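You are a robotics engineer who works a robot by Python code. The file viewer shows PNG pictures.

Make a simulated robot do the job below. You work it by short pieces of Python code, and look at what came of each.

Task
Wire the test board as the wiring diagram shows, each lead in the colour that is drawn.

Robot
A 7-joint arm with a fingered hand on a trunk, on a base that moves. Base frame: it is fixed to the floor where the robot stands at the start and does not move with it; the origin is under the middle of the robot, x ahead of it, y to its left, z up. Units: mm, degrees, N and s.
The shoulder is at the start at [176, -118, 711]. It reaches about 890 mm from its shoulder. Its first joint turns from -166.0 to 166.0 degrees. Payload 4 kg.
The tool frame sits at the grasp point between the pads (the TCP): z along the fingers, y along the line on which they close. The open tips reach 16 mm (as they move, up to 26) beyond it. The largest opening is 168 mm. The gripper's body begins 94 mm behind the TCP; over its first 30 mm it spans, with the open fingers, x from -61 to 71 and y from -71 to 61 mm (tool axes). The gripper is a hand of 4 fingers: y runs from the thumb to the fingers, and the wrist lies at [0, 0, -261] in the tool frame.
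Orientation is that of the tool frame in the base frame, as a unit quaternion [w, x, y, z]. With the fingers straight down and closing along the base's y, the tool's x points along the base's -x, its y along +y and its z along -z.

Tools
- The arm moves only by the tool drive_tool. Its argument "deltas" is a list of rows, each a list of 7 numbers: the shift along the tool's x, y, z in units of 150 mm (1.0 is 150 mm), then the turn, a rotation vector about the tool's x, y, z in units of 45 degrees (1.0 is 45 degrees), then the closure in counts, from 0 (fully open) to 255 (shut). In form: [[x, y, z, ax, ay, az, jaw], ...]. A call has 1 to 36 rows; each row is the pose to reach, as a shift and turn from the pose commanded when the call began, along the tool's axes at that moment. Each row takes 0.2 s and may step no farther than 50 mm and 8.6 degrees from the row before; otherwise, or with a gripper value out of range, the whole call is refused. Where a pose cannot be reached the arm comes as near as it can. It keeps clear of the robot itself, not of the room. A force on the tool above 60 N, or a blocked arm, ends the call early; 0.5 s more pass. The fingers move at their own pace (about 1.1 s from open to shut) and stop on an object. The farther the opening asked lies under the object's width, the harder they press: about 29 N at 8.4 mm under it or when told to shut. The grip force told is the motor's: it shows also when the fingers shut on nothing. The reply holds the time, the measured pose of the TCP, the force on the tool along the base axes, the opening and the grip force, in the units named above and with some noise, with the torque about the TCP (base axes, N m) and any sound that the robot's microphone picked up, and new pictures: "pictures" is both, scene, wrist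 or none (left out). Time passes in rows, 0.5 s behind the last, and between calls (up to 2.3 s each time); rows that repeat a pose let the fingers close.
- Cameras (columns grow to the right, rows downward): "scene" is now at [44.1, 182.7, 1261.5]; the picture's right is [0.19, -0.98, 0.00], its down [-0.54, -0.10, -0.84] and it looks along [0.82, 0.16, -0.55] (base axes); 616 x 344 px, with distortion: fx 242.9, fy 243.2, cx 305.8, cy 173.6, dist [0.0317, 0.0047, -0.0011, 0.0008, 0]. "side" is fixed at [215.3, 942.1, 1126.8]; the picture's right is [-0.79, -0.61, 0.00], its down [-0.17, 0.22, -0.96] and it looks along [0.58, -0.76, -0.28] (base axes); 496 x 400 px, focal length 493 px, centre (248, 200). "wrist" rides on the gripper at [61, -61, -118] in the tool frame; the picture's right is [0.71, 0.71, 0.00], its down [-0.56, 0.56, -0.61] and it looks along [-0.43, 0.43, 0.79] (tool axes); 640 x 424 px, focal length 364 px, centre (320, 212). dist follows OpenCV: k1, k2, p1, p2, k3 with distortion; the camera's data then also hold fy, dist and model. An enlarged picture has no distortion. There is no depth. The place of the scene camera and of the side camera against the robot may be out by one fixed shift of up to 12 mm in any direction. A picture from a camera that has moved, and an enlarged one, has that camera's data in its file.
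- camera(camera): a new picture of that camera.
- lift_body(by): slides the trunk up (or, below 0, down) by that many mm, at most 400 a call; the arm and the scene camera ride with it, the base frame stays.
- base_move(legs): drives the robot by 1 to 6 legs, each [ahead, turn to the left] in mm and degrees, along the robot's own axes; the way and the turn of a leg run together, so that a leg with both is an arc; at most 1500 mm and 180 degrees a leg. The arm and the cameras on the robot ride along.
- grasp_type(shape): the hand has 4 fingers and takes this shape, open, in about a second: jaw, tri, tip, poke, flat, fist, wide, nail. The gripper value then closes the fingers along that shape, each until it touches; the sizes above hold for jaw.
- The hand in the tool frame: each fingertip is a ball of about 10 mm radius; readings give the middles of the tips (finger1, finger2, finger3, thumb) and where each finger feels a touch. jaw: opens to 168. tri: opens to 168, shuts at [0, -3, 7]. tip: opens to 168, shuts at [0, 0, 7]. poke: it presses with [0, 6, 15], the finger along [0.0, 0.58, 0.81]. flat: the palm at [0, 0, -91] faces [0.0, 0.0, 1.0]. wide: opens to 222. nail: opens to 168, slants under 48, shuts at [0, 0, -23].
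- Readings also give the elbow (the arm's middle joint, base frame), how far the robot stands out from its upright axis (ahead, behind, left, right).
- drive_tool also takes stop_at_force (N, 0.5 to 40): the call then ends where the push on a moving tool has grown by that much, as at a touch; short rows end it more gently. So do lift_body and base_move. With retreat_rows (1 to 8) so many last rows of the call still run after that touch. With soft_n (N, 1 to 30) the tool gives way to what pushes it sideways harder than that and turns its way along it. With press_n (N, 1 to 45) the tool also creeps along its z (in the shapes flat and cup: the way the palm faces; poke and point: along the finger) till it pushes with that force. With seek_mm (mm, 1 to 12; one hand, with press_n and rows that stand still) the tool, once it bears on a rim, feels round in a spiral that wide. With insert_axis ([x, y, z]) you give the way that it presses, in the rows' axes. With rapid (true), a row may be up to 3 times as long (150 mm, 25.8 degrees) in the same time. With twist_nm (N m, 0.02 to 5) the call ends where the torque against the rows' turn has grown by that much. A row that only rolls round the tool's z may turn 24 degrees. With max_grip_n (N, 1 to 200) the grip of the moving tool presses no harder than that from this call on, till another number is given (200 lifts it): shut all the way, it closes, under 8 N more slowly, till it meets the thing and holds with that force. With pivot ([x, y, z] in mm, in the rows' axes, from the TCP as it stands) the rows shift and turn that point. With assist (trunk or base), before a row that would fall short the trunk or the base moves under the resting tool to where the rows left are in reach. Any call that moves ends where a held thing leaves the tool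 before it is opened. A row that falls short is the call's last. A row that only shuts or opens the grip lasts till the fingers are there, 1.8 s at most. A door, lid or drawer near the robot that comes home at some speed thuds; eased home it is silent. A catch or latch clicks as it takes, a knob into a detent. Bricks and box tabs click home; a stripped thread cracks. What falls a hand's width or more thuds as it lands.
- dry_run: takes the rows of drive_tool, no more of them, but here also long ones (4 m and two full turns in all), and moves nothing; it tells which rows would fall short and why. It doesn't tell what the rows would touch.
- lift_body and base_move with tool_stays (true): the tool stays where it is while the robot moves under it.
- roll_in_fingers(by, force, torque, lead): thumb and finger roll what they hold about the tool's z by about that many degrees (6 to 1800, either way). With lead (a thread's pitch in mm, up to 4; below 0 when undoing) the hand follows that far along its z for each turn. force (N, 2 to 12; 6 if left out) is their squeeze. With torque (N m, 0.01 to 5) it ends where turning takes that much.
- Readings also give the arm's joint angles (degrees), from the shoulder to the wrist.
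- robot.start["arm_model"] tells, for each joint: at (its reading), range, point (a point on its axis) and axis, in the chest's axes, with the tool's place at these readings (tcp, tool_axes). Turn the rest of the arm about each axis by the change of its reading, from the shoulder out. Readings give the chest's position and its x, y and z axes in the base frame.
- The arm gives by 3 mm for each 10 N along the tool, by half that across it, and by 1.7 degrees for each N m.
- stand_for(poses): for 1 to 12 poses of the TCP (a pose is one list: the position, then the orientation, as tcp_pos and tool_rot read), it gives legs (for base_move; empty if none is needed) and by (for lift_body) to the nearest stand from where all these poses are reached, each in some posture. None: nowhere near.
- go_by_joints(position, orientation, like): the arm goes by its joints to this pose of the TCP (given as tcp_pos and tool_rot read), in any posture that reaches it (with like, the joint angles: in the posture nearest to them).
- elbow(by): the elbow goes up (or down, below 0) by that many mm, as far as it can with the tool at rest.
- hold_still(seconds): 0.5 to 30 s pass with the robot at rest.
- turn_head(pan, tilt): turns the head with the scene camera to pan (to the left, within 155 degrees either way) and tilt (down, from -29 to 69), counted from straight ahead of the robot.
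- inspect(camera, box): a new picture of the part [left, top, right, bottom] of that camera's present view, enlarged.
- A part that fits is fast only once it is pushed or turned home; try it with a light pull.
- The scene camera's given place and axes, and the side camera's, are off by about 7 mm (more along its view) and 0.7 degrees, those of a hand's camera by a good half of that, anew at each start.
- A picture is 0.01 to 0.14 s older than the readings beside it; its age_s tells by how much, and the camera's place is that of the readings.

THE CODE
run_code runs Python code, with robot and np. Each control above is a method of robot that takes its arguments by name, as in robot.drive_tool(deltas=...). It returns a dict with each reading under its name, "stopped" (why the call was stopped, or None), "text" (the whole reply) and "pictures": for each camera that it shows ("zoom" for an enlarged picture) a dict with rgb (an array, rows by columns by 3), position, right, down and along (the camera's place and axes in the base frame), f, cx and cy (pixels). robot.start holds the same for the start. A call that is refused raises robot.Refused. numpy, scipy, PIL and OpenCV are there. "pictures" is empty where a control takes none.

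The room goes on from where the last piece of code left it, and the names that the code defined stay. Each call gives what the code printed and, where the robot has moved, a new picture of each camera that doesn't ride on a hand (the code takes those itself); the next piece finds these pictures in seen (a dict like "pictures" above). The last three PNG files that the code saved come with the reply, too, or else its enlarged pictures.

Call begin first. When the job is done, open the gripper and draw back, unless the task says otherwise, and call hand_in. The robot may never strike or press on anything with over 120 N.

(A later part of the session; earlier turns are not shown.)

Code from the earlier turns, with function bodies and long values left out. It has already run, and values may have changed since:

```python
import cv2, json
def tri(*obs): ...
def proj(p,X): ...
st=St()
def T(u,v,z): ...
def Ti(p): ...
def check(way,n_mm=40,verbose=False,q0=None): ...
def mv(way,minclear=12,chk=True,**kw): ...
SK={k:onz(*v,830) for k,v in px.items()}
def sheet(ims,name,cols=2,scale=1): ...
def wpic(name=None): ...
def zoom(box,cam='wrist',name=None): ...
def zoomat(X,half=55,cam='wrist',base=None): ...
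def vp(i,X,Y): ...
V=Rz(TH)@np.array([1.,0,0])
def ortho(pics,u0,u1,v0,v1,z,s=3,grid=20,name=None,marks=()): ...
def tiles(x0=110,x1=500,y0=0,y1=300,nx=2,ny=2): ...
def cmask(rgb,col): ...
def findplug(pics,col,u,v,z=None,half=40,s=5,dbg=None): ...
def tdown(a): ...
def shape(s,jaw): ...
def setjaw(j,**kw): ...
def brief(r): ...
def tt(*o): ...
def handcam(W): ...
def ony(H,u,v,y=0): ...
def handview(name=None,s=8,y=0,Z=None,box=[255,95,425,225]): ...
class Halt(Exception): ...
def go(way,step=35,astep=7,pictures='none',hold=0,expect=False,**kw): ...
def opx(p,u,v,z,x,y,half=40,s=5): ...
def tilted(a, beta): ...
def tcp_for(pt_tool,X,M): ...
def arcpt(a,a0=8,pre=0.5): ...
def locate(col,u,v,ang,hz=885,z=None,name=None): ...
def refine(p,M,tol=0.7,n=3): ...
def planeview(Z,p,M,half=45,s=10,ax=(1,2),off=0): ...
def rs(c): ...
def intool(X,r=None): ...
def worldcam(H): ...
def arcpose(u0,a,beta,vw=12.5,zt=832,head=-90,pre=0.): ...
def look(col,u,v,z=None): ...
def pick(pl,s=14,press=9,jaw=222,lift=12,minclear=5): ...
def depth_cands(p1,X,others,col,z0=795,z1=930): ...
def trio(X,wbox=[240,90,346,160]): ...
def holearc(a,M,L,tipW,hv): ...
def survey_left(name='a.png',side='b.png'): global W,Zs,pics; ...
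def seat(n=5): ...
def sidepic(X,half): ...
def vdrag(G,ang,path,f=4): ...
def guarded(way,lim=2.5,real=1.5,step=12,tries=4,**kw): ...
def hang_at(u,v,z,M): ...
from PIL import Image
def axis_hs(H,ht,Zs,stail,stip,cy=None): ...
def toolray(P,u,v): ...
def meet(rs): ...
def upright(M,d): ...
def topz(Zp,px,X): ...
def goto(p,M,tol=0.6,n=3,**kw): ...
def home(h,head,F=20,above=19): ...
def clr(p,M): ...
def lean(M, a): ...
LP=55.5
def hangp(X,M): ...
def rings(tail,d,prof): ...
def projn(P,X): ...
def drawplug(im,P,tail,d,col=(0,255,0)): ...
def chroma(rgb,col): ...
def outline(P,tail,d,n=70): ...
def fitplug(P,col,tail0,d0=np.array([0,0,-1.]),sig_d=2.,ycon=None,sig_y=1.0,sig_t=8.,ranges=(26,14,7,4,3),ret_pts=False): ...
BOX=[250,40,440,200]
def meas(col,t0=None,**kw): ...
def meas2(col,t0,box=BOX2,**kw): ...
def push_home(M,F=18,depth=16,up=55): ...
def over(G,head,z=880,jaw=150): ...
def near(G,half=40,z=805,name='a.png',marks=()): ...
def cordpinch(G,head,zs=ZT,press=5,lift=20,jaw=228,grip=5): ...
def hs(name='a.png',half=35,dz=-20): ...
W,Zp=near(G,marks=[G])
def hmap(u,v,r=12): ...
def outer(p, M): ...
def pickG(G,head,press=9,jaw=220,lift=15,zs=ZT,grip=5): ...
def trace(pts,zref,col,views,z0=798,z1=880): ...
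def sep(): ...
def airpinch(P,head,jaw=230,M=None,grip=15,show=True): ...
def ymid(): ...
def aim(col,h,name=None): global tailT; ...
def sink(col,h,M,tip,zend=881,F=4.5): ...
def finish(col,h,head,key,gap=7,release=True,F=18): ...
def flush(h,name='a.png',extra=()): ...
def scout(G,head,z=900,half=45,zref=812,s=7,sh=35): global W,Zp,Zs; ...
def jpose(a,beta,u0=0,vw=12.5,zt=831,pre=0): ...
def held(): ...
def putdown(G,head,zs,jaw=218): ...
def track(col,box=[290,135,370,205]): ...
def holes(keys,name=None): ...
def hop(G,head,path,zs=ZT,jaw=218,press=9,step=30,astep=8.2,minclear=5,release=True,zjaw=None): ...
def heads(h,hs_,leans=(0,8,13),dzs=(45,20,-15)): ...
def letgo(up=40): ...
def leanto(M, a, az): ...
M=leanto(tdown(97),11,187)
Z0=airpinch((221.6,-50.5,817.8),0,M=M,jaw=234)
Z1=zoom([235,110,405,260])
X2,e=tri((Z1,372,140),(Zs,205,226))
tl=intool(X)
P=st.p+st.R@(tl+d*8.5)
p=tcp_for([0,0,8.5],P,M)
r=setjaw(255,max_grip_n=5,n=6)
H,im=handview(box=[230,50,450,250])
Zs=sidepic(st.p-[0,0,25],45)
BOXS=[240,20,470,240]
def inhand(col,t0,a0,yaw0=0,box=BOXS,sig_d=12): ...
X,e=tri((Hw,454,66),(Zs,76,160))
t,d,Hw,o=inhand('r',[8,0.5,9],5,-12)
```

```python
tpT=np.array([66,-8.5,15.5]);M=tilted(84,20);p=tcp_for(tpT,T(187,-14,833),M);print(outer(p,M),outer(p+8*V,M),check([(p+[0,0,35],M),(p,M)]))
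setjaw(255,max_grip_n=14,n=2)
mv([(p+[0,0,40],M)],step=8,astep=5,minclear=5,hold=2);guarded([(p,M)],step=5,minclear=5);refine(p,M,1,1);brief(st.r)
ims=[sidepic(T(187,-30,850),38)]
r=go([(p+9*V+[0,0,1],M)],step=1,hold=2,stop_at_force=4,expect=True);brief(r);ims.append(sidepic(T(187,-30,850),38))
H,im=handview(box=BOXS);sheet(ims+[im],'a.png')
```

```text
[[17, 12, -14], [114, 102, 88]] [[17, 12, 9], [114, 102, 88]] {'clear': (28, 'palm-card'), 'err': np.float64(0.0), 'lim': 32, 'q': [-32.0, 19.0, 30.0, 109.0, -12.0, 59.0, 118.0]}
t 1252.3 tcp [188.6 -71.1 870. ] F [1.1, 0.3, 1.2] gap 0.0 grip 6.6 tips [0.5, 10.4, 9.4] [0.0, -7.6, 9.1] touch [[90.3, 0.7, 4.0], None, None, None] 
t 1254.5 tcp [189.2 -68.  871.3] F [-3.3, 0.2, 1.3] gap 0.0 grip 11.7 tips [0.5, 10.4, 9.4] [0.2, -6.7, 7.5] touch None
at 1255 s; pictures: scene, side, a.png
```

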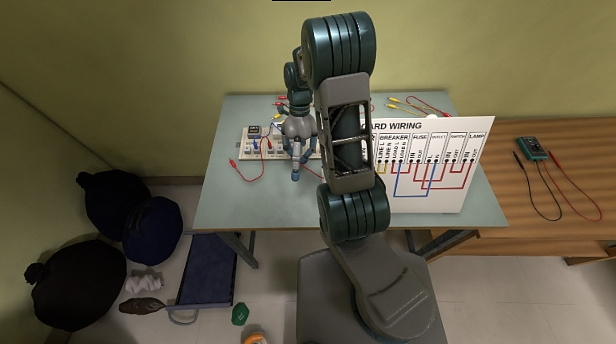

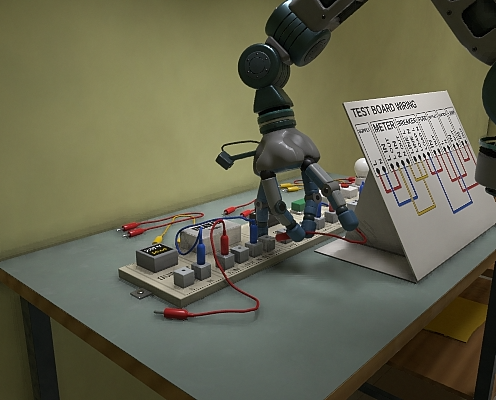

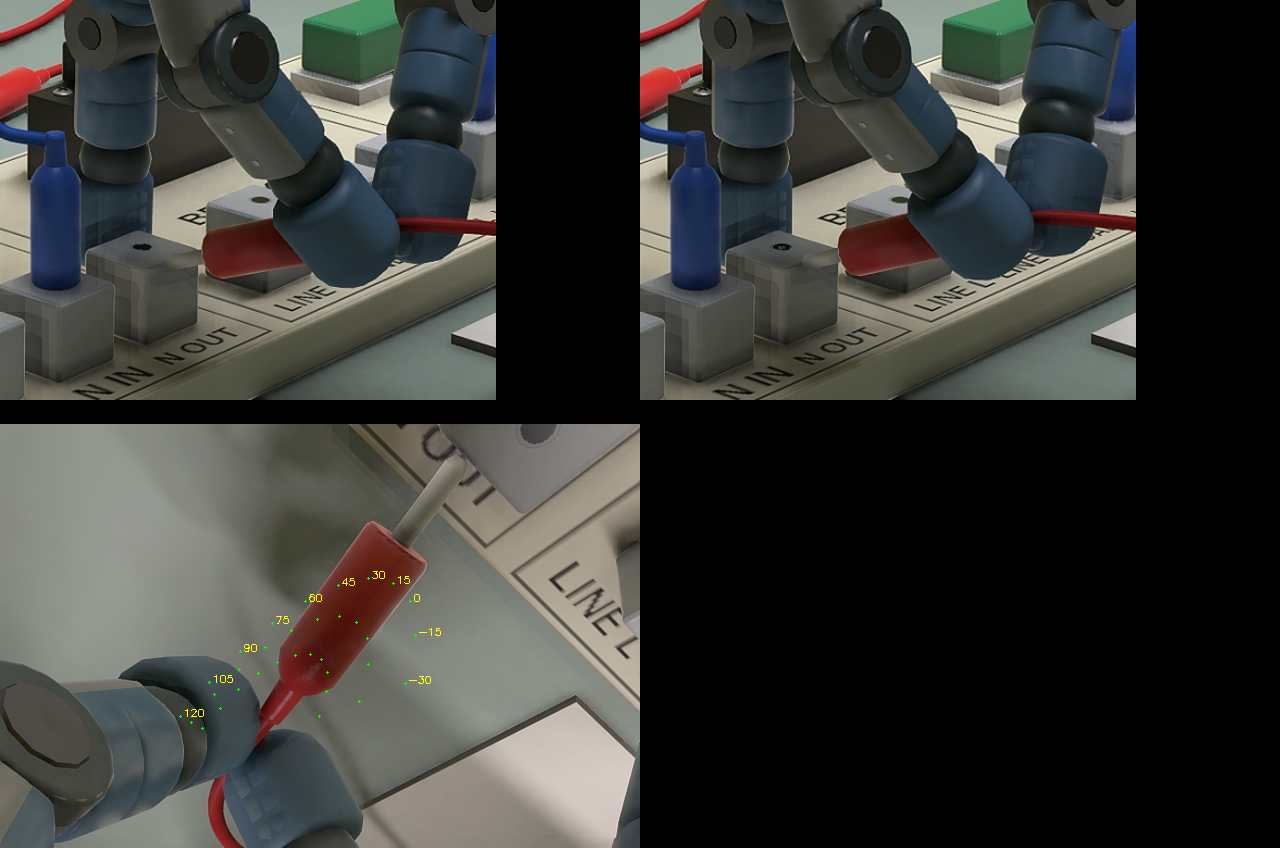

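```python
C0=np.array([0,1,8.5]);tipW=Ti(st.p+st.R@tpT);c=Ti(st.p+st.R@C0);L0=np.linalg.norm(c-tipW);a0=np.degrees(np.arctan2(c[2]-tipW[2],tipW[1]-c[1]));print(tipW,c,L0,a0)
def apose(a,beta,dL,head=84):
    M=tilted(head,beta);L=L0-dL;k=np.cos(np.radians(a))/np.cos(np.radians(a0))
    return tcp_for(C0,T(tipW[0]+(c[0]-tipW[0])*k,tipW[1]-L*np.cos(np.radians(a)),tipW[2]+L*np.sin(np.radians(a))),M),M
setjaw(255,max_grip_n=9,n=1);ims=[]
for A in [[(33,18,0.3),(42,15,1)],[(52,12,2),(62,9,3)],[(75,4,4.5),(90,0,6)]]:
    r=go([apose(*x) for x in A],step=3,astep=3,hold=2,stop_at_force=6,expect=True);brief(r);print(sep());ims.append(sidepic(T(187,-20,865),42))
    if r['stopped'] or sep()<15.5: break
H,im=handview(box=BOXS);sheet(ims+[im],'a.png')
```

```text
[186.7 -10.8 834. ] [189.9 -71.  863.3] 67.04662556758541 25.929795628419395
t 1257.3 tcp [187.3 -57.7 886.3] F [-1.04, -0.77, 0.54] gap 0.0 grip 8.4 tips [0.5, 10.4, 9.4] [0.2, -6.7, 7.5] touch None 
17.1
t 1259.5 tcp [188.6 -40.  897.7] F [0.06, 0.34, -0.03] gap 0.0 grip 9.3 tips [0.5, 10.4, 9.4] [-0.2, -7.2, 8.9] touch None 
17.6
t 1262.3 tcp [186.2 -10.1 903.4] F [-0.66, 0.24, -0.33] gap 0.0 grip 9.6 tips [0.5, 10.4, 9.4] [-0.2, -7.2, 8.9] touch None 
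17.6
at 1262 s; pictures: scene, side, a.png
```

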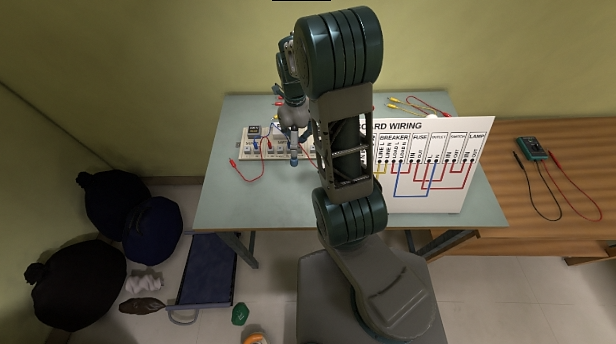

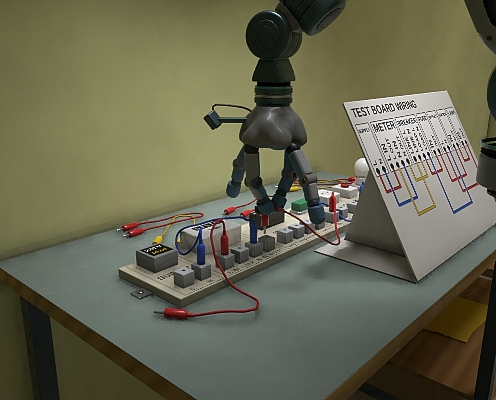

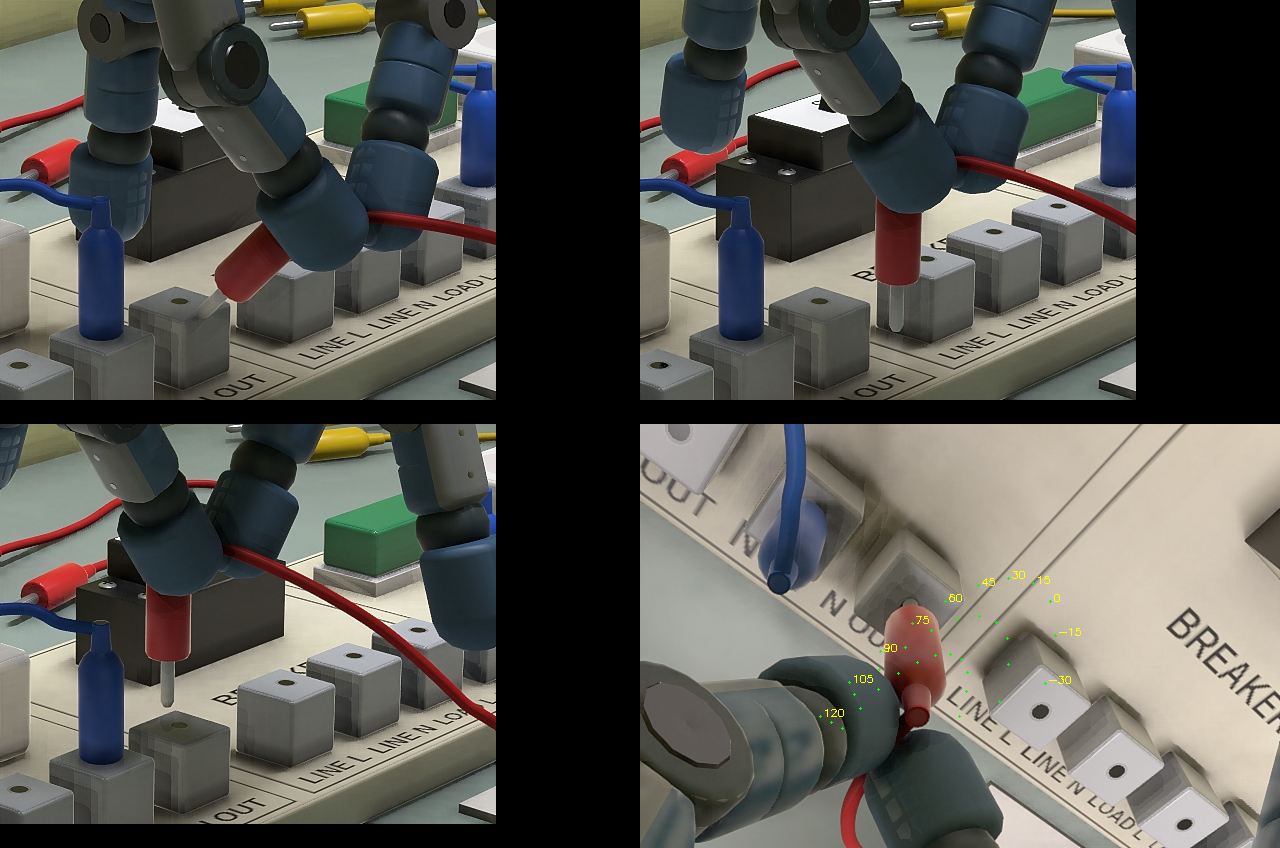

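```python
tailT=ony(H,277,292,ymid()+0.3);print(tailT);setjaw(255,max_grip_n=13,n=2)
h=SK['BOL'];M=lean(tdown(32),9);p=hangp(h+[0,0,18],M)
w=[(T(195,0,935),tdown(75)),(T(240,15,935),lean(tdown(45),5)),(T(285,0,935),M),(p,M)]
print(check(w));mv(w,step=12,hold=5);print(sep())
tip,h2,o=aim('r',h);sheet([o,wpic(),sidepic(T(300,-20,860),60)],'a.png')
```

```text
[ 9.9  1.9 12.7]
{'clear': (34, 'pinch-card'), 'err': np.float64(0.0), 'lim': 21, 'q': [-30.0, 28.0, 22.0, 105.0, -0.0, 62.0, 149.0]}
15.5
tail [11.8  1.1  9.3] dir [-0.003, 0.028] tip [306.7   2.5 860.1] 65 0.07 hole [304.7  -0.8 837.8]
at 1267 s; pictures: scene, side, a.png
```

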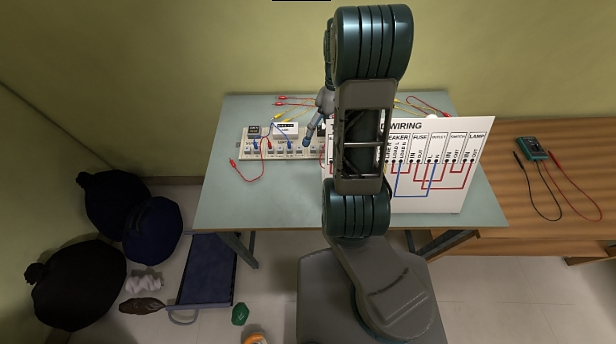

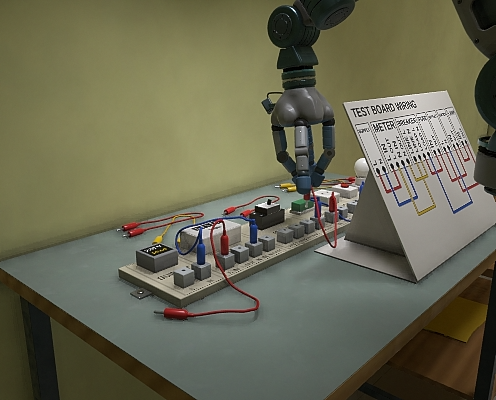

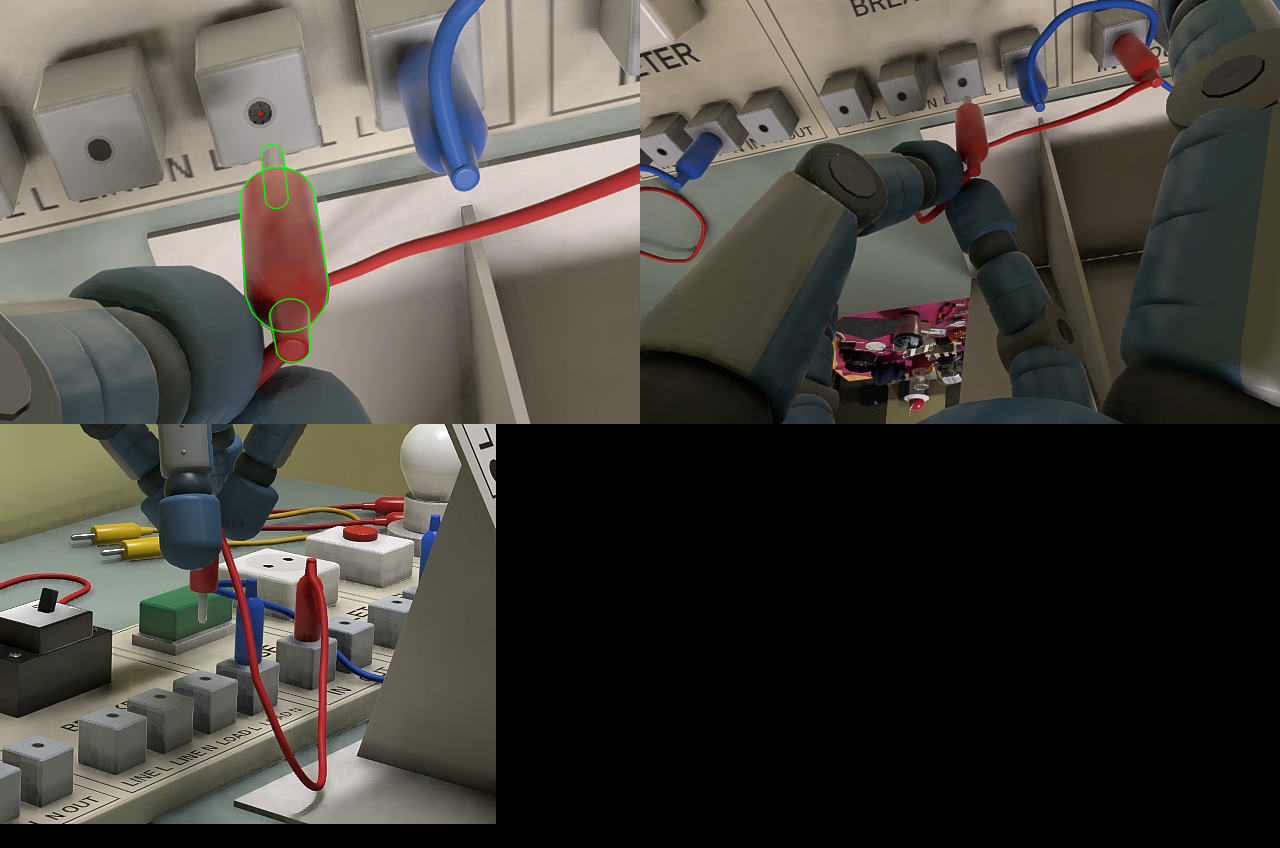

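```python
hL=h2;ims=sink('r',hL,M,tip,zend=880);print(sep());Zs=sidepic(hL+[0,0,25],25);sheet(ims+[Zs],'a.png')
```

```text
tail [11.9  1.   9.2] dir [-0.007, 0.025] tip [303.1  -0.7 841.8] 65 0.09 hole [304.4   0.4 837.8]
t 1275.4 tcp [295.5  -4.5 899. ] F [0.3, 0.5, -0.5] gap 0.0 grip 12.9 tips [-0.6, 8.6, 8.8] [0.8, -6.9, 8.2] touch None 
t 1279.0 tcp [294.9  -6.3 881. ] F [-0.27, 0.62, 3.5] gap 0.0 grip 12.9 tips [0.4, 8.6, 7.9] [-0.3, -6.1, 7.6] touch None 
None
14.7
at 1279 s; pictures: scene, side, a.png
```

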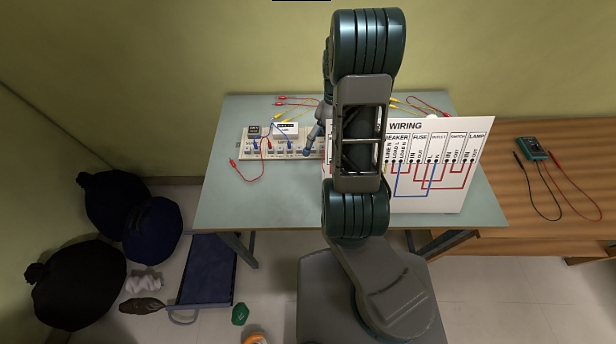

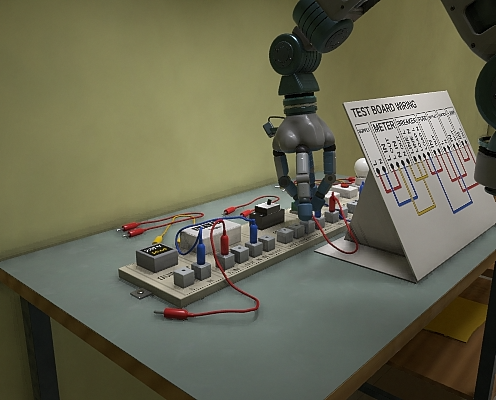

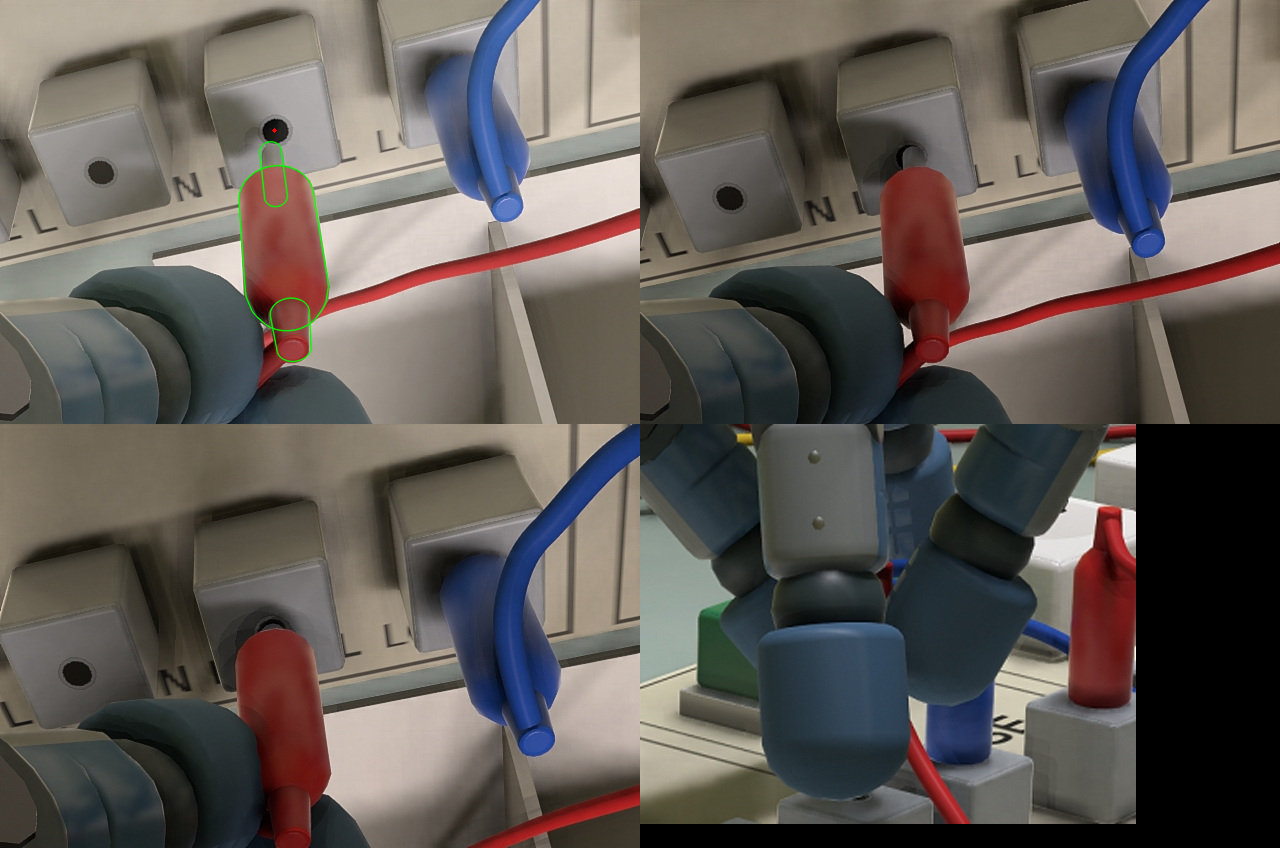

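```python
o1=finish('r',hL,25,'BOL',gap=8);flush(hL,extra=[o1])
```

```text
outer [[50, 41, 32], [62, 53, 40]]
clearance now (20, 'pinch-fin')
tail [305.5  -1.1 885.2] dir [-0.0, 0.038] axis at pinch (tool) [0.3 0.2 6. ] 65 0.15
contact [-0.1  0.6  4.9] tips [0.2 0.6 5.1] rel [-0.3  0.1 -0.2] grip 26.2 F [-0.05, -0.23, -0.43]
t 1291.3 tcp [303.6   0.9 860.4] F [-1.0, -0.1, 2.5] gap 11.4 grip 26.2 tips [0.3, 12.9, 4.3] [0.2, -12.2, 4.9] touch [None, [1.4, 5.5, 5.0], None, [-0.7, -4.9, 4.7]] 
went 9.1 stopped
clearance now (16, 'palm-card')
at 1295 s; pictures: scene, side, a.png
```

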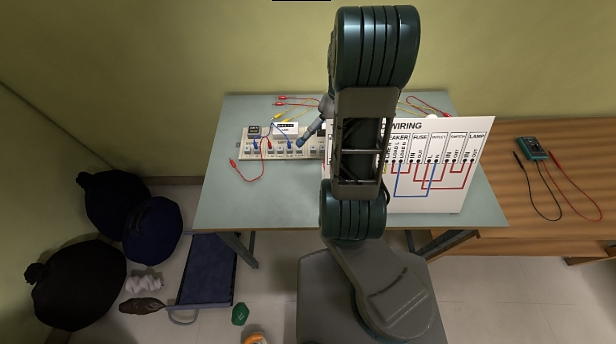

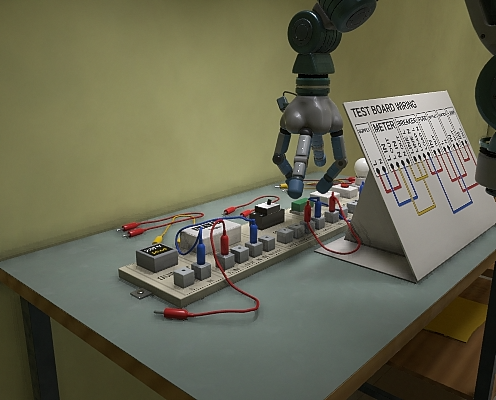

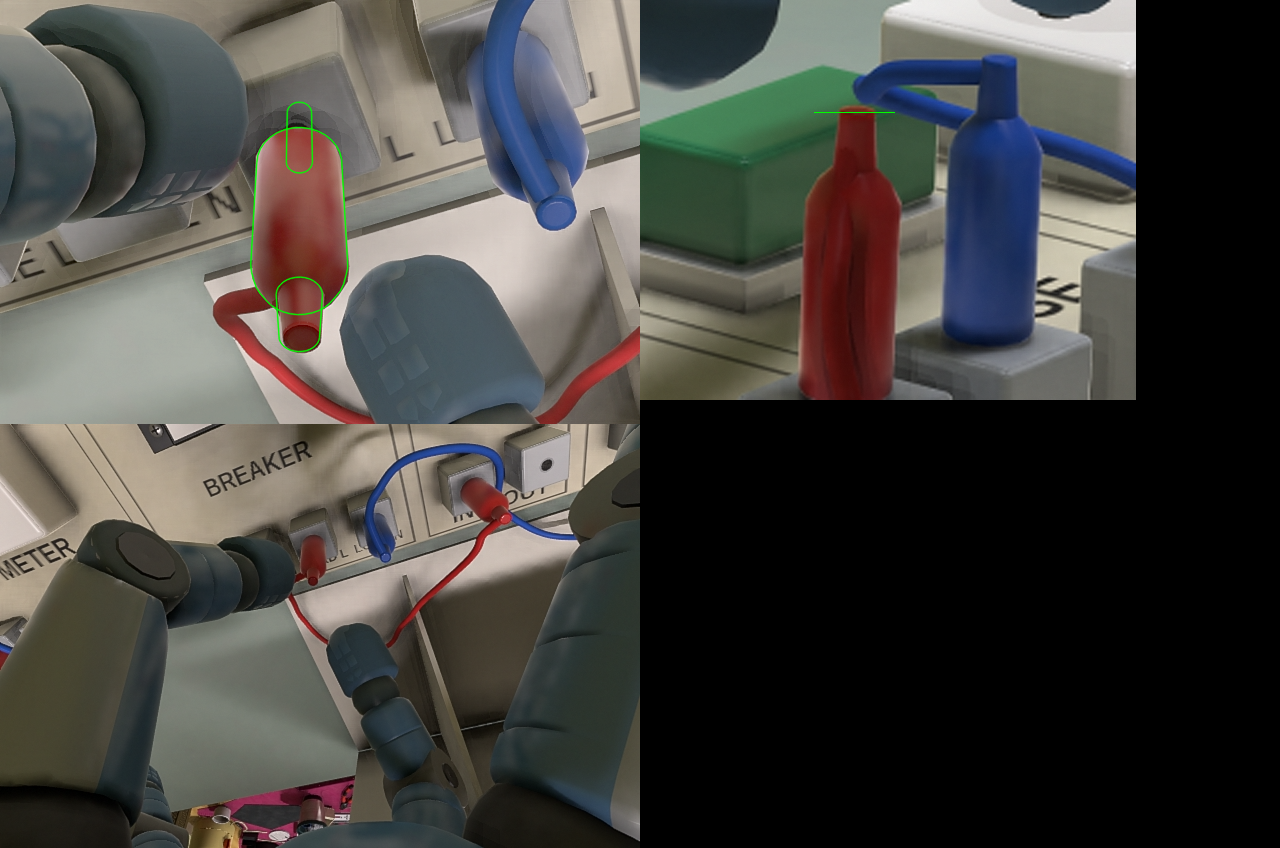

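```python
w=[(T(295,30,955),tdown(30),150),(T(180,30,970),tdown(60),150),(T(40,-30,975),tdown(120),150),(T(-40,-60,935),tdown(135),150)]
print(check(w));mv(w,hold=2,step=40,astep=8);scout((-15,-60),135,half=80,s=4,sh=60,zref=806)
```

```text
{'clear': (30, 'pinch-card'), 'err': np.float64(0.0), 'lim': 20, 'q': [-45.0, -1.0, 32.0, 87.0, -0.0, 61.0, 90.0]}
at 1300 s; pictures: scene, side, a.png
```

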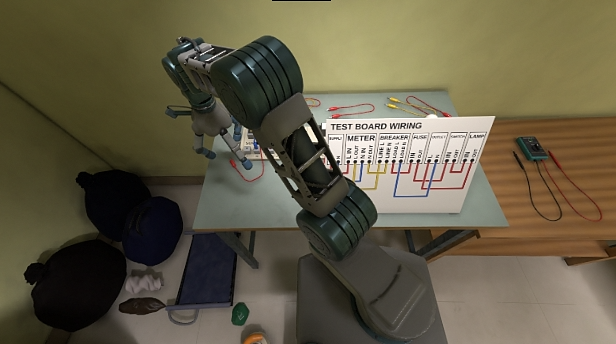

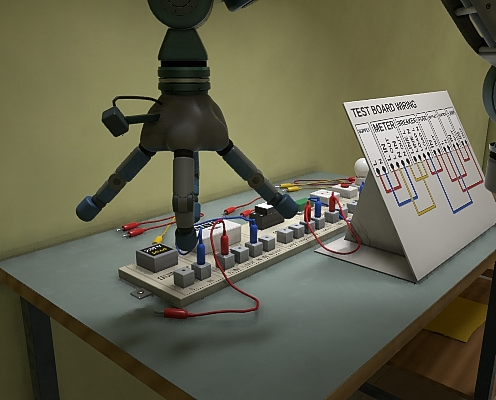

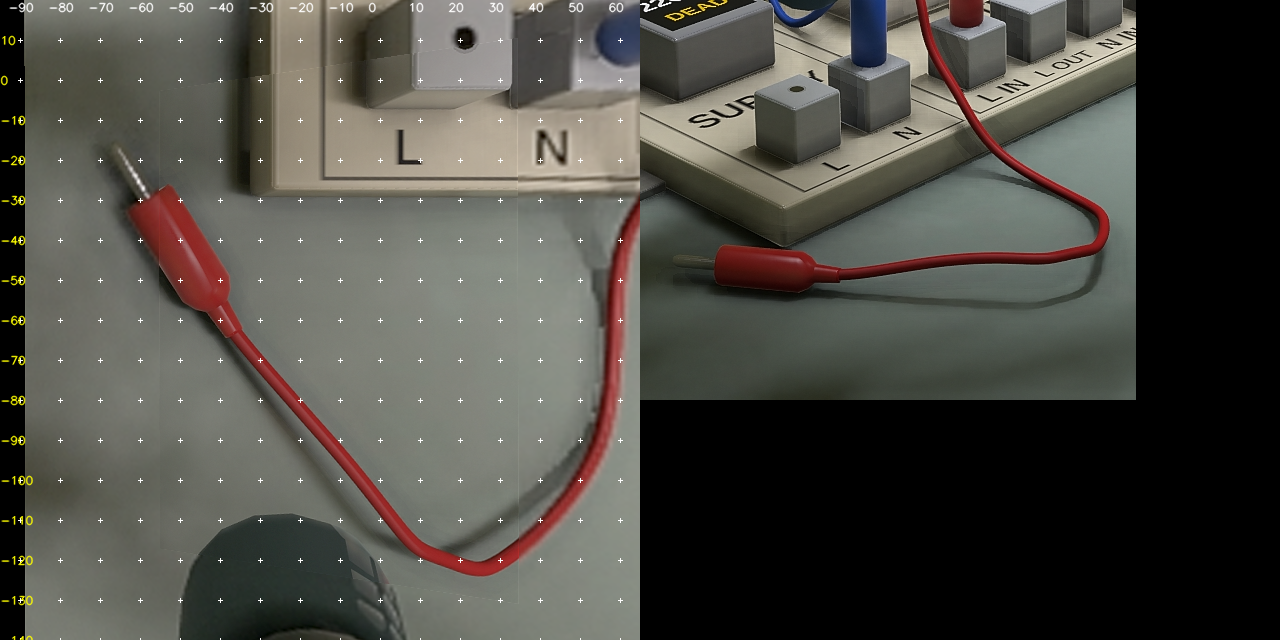

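```python
trace([(-36.5,-63),(-30,-70.5),(-24,-77.5),(-10,-93.5),(5,-112)],806,'r',[Zs],796,830)
pl=look('r',-50,-43);print(outer(T(-48,-46,818),tdown(122)),outer(T(-20,-24,830),tdown(95)))
```

```text
(-36.5, -63) [[-36.2, -63.0, 805.0]]
(-30, -70.5) [[-30.0, -70.5, 806.0]]
(-24, -77.5) [[-24.7, -77.4, 807.8]]
(-10, -93.5) [[-12.4, -92.7, 811.2]]
(5, -112) [[1.6, -110.5, 812.5]]
F [-58.2 -29.3] ang 122.5 w 13.3
[[20, 11, 2], [20, 11, 2]] [[20, 11, 2], [32, 23, 14]]
at 1300 s; pictures: 1569_zoom.png
```

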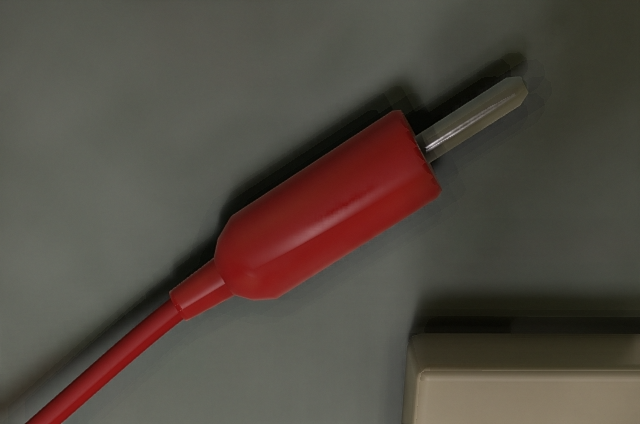

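```python
cordpinch(np.array([-28.5,-72.2]),130,press=8,lift=25,jaw=232);print(sep())
t,d,Hw,o=inhand('r',[11,0.5,13],15,5);sheet([o,sidepic(st.p-[0,0,15],40)],'a.png')
```

```text
SHORT by 5.1 []
t 1305.4 tcp [-27.8 -71.6 816.6] F [-0.3, 0.1, 0.9] gap 15.9 grip 0.0 tips [0.0, 16.6, 6.1] [-0.1, -16.7, 6.5] touch [None, None, None, [2.0, -16.2, 17.2]] 
t 1308.6 tcp [-28.4 -70.9 818.4] F [-0.26, 0.05, 8.99] gap 0.1 grip 5.5 tips [0.0, 8.2, 8.5] [0.2, -9.8, 8.3] touch [None, [-2.0, 8.8, 19.6], None, [-2.7, -9.9, 18.1]] 
t 1310.0 tcp [-29.7 -73.  840.1] F [-0.1, -0.1, 0.5] gap 0.1 grip 5.4 tips [0.0, 8.2, 8.5] [0.2, -9.8, 8.3] touch None 
18.0
tail [10.9 -0.9 15.4] angle 28.2 yaw 7.5 world 27.8 tip [-63.  -23.3 798.8] 61 0.13
at 1310 s; pictures: scene, side, a.png
```

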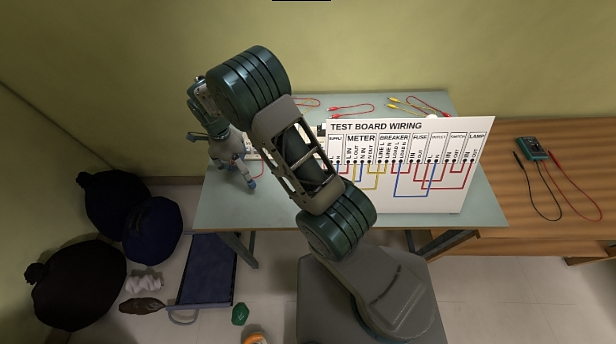

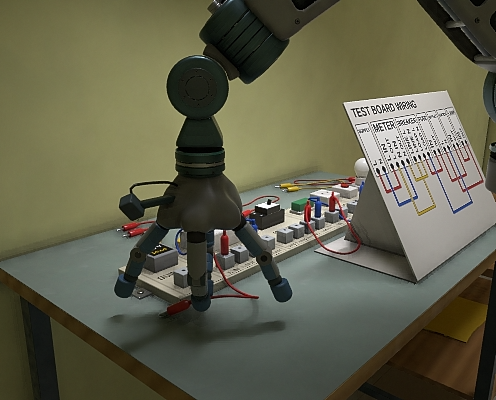

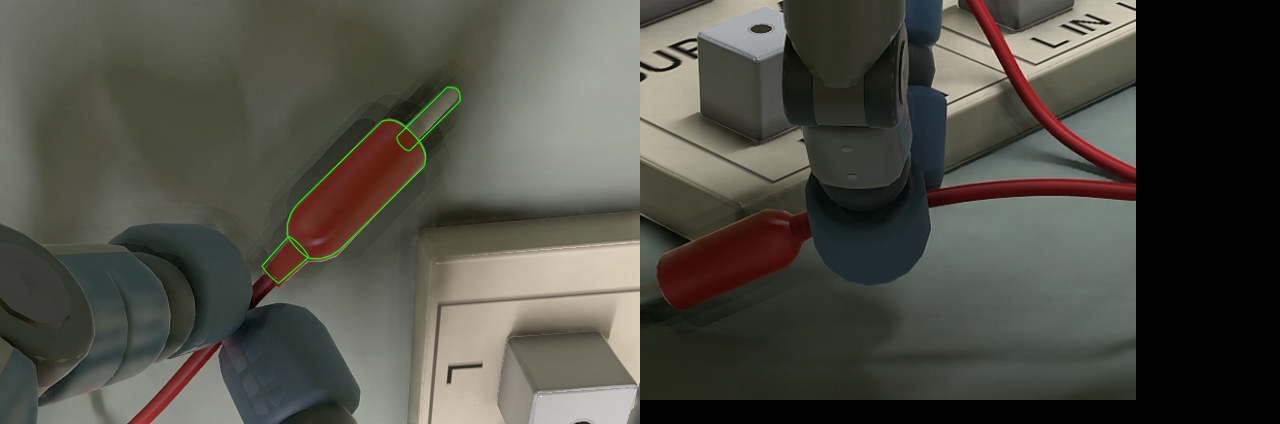

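```python
setjaw(255,max_grip_n=10,n=2);mv([(T(-28,-72,875),tdown(128)),(T(-20,-70,905),tdown(110))],step=8,hold=3);print(sep())
H,im=handview(box=BOXS);sheet([im,sidepic(st.p-[0,0,25],45)],'a.png')
```

```text
17.2
at 1313 s; pictures: scene, side, a.png
```

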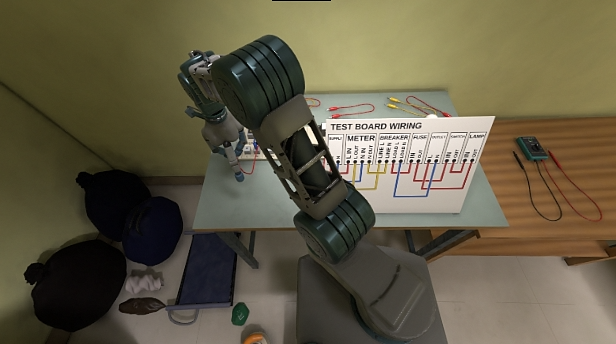

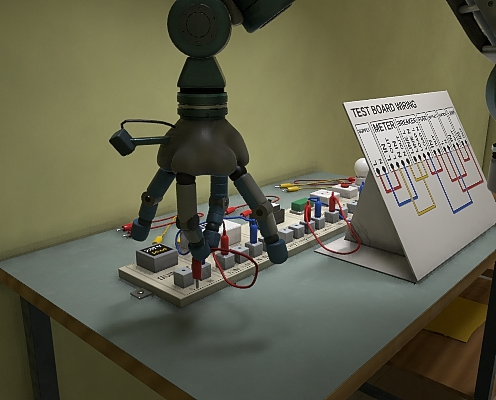

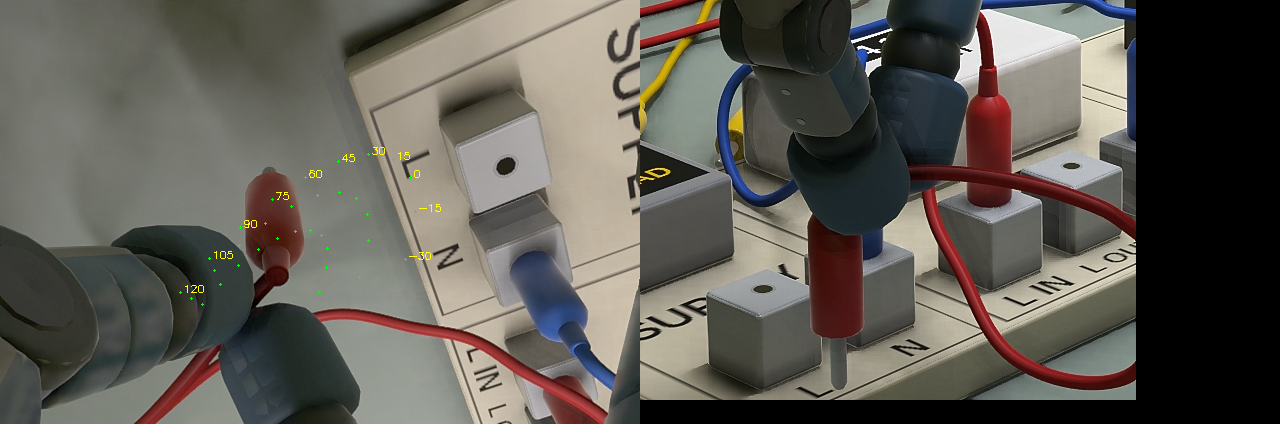

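```python
tailT=ony(H,277,275,ymid()+0.3);print(tailT);setjaw(255,max_grip_n=13,n=2)
h=SK['SL'];M=tdown(78);p=hangp(h+[0,0,18],M)
w=[(T(-15,-50,930),tdown(90)),(p+[0,0,4],M),(p,M)]
print(check(w));mv(w,step=10,hold=5);print(sep())
tip,h2,o=aim('r',h);sheet([o,sidepic(T(0,-10,870),45)],'a.png')
```

```text
[11.9 -0.1 14.8]
{'clear': (161, 'link0-card'), 'err': np.float64(0.0), 'lim': 33, 'q': [-46.0, 9.0, 35.0, 84.0, -0.0, 61.0, 139.0]}
17.2
tail [11.3 -0.1 13.2] dir [-0.02, 0.031] tip [ -1.    0.9 857.9] 62 0.07 hole [  1.6  -0.1 837.8]
at 1317 s; pictures: scene, side, a.png
```

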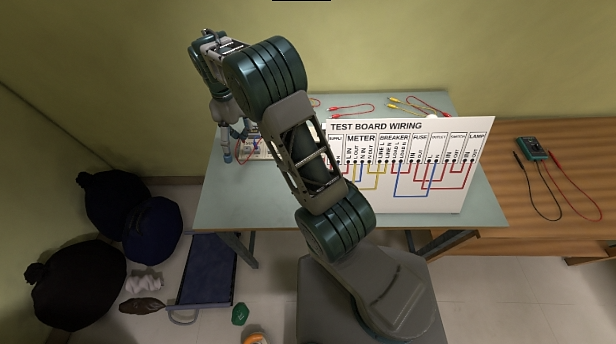

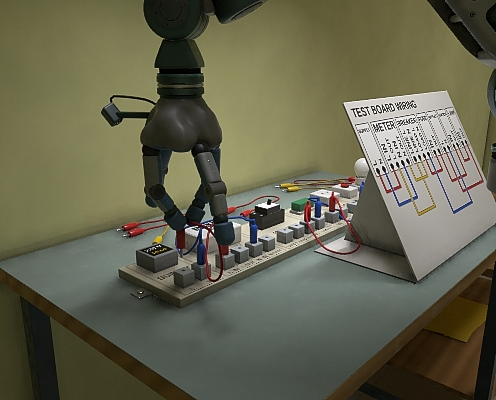

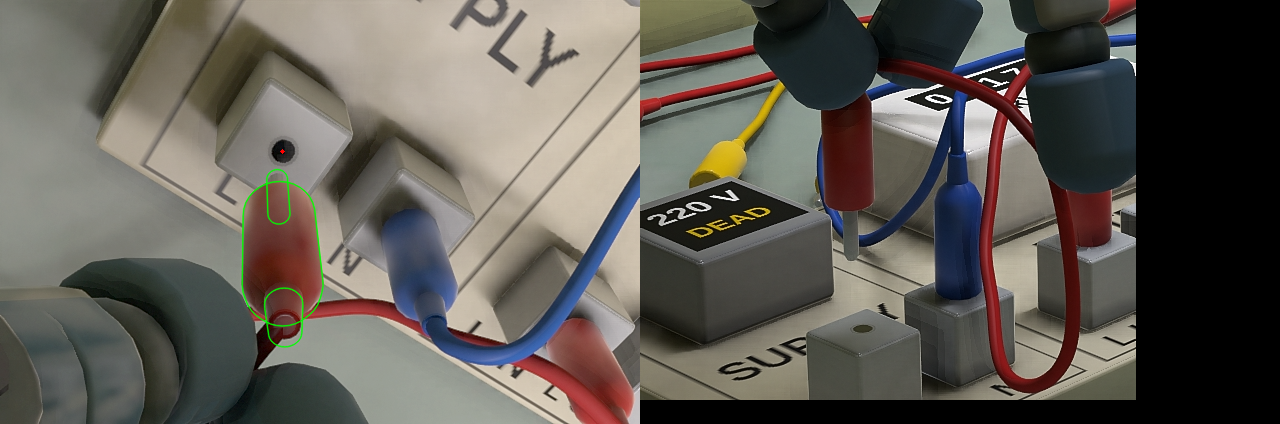

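```python
import inspect as _i
hS=h2; print(Ti(hS),Ti(tip),Ti(st.p),tailT)
ims=sink('r',hS,M,tip); sheet(ims,'a.png')
```

```text
[  1.6  -0.1 837.8] [ -1.    0.9 857.9] [ -2.2 -11.8 926.6] [11.3 -0.1 13.2]
tail [11.3  0.1 11.7] dir [-0.033, 0.044] tip [  0.5   0.3 842.9] 64 0.07 hole [ -0.5   0.5 837.8]
t 1325.8 tcp [  0.7 -13.6 899. ] F [0.4, -0.4, -0.2] gap 0.1 grip 13.8 tips [0.0, 8.2, 8.5] [-0.2, -9.0, 7.4] touch None 
t 1328.8 tcp [  1.3 -13.8 888.5] F [-0.6, -0.3, 1.8] gap 0.1 grip 13.2 tips [0.0, 8.2, 8.5] [-0.2, -9.0, 7.4] touch [None, [4.4, 1.4, 9.0], None, [4.4, -2.4, 10.3]] 
stopped in row 12: the force on the tool changed by as much as was asked; the commanded pose now lies on the row's line, as far along as the tool got
at 1329 s; pictures: scene, side, a.png
```

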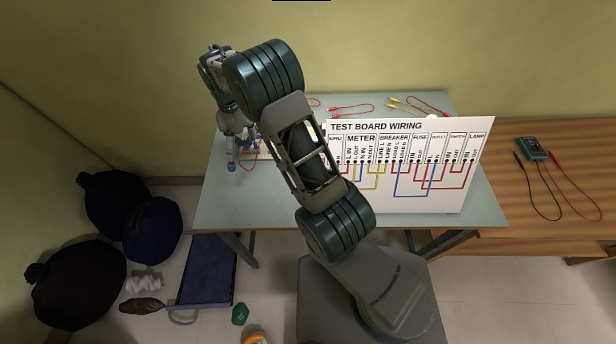

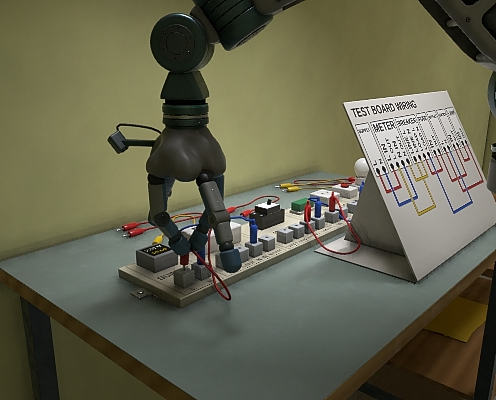

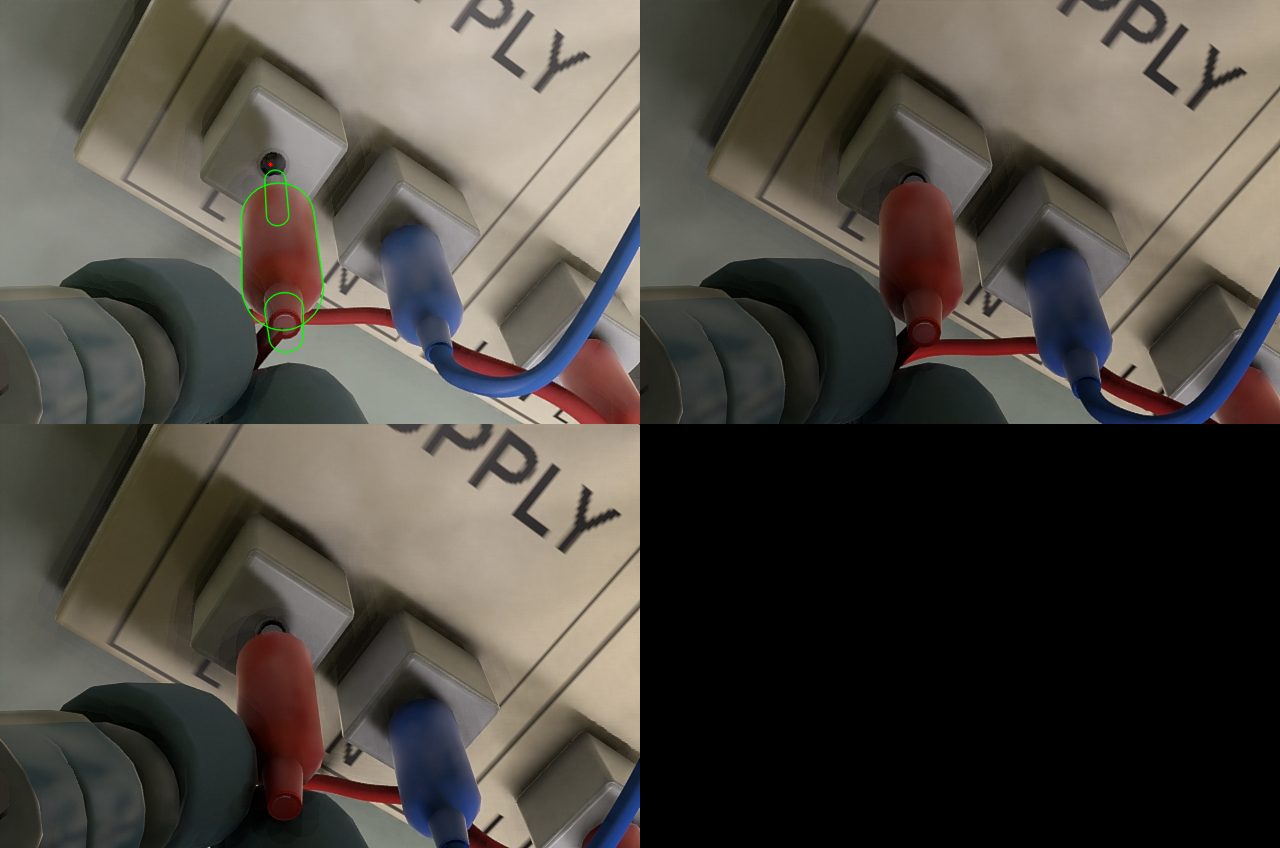

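```python
Zs=sidepic(hS+[0,0,22],30); s_=Zs['rgb'].copy()
for dz in (0,5,10,39.7,45,50):
    c=proj(Zs,hS+[0,0,dz]);cv2.line(s_,(int(c[0])-20,int(c[1])),(int(c[0])+20,int(c[1])),(0,255,0),1)
Image.fromarray(s_).save('a.png')
```

```text
at 1329 s; pictures: a.png
```

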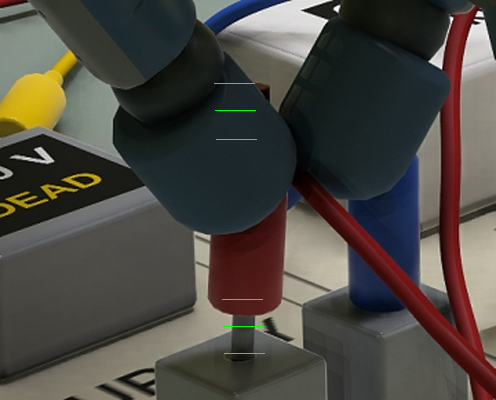

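```python
go([(st.p+[0,0,2],None)],hold=1);setjaw(215,max_grip_n=200,n=3)
Z1=zoom(BOX)
mv([(st.p+[0,0,45],M)],step=6,hold=1);brief(st.r)
Z2=zoom(BOX)
Zs=sidepic(hS+[0,0,22],60)
sheet([Z1,Z2,Zs,wpic()],'a.png')
```

```text
t 1333.0 tcp [  1.4 -13.1 935.8] F [-0.2, -0.3, 0.1] gap 27.9 grip 0.0 tips [0.3, 22.2, 7.4] [0.3, -22.6, 5.0] touch None
at 1333 s; pictures: scene, side, a.png
```

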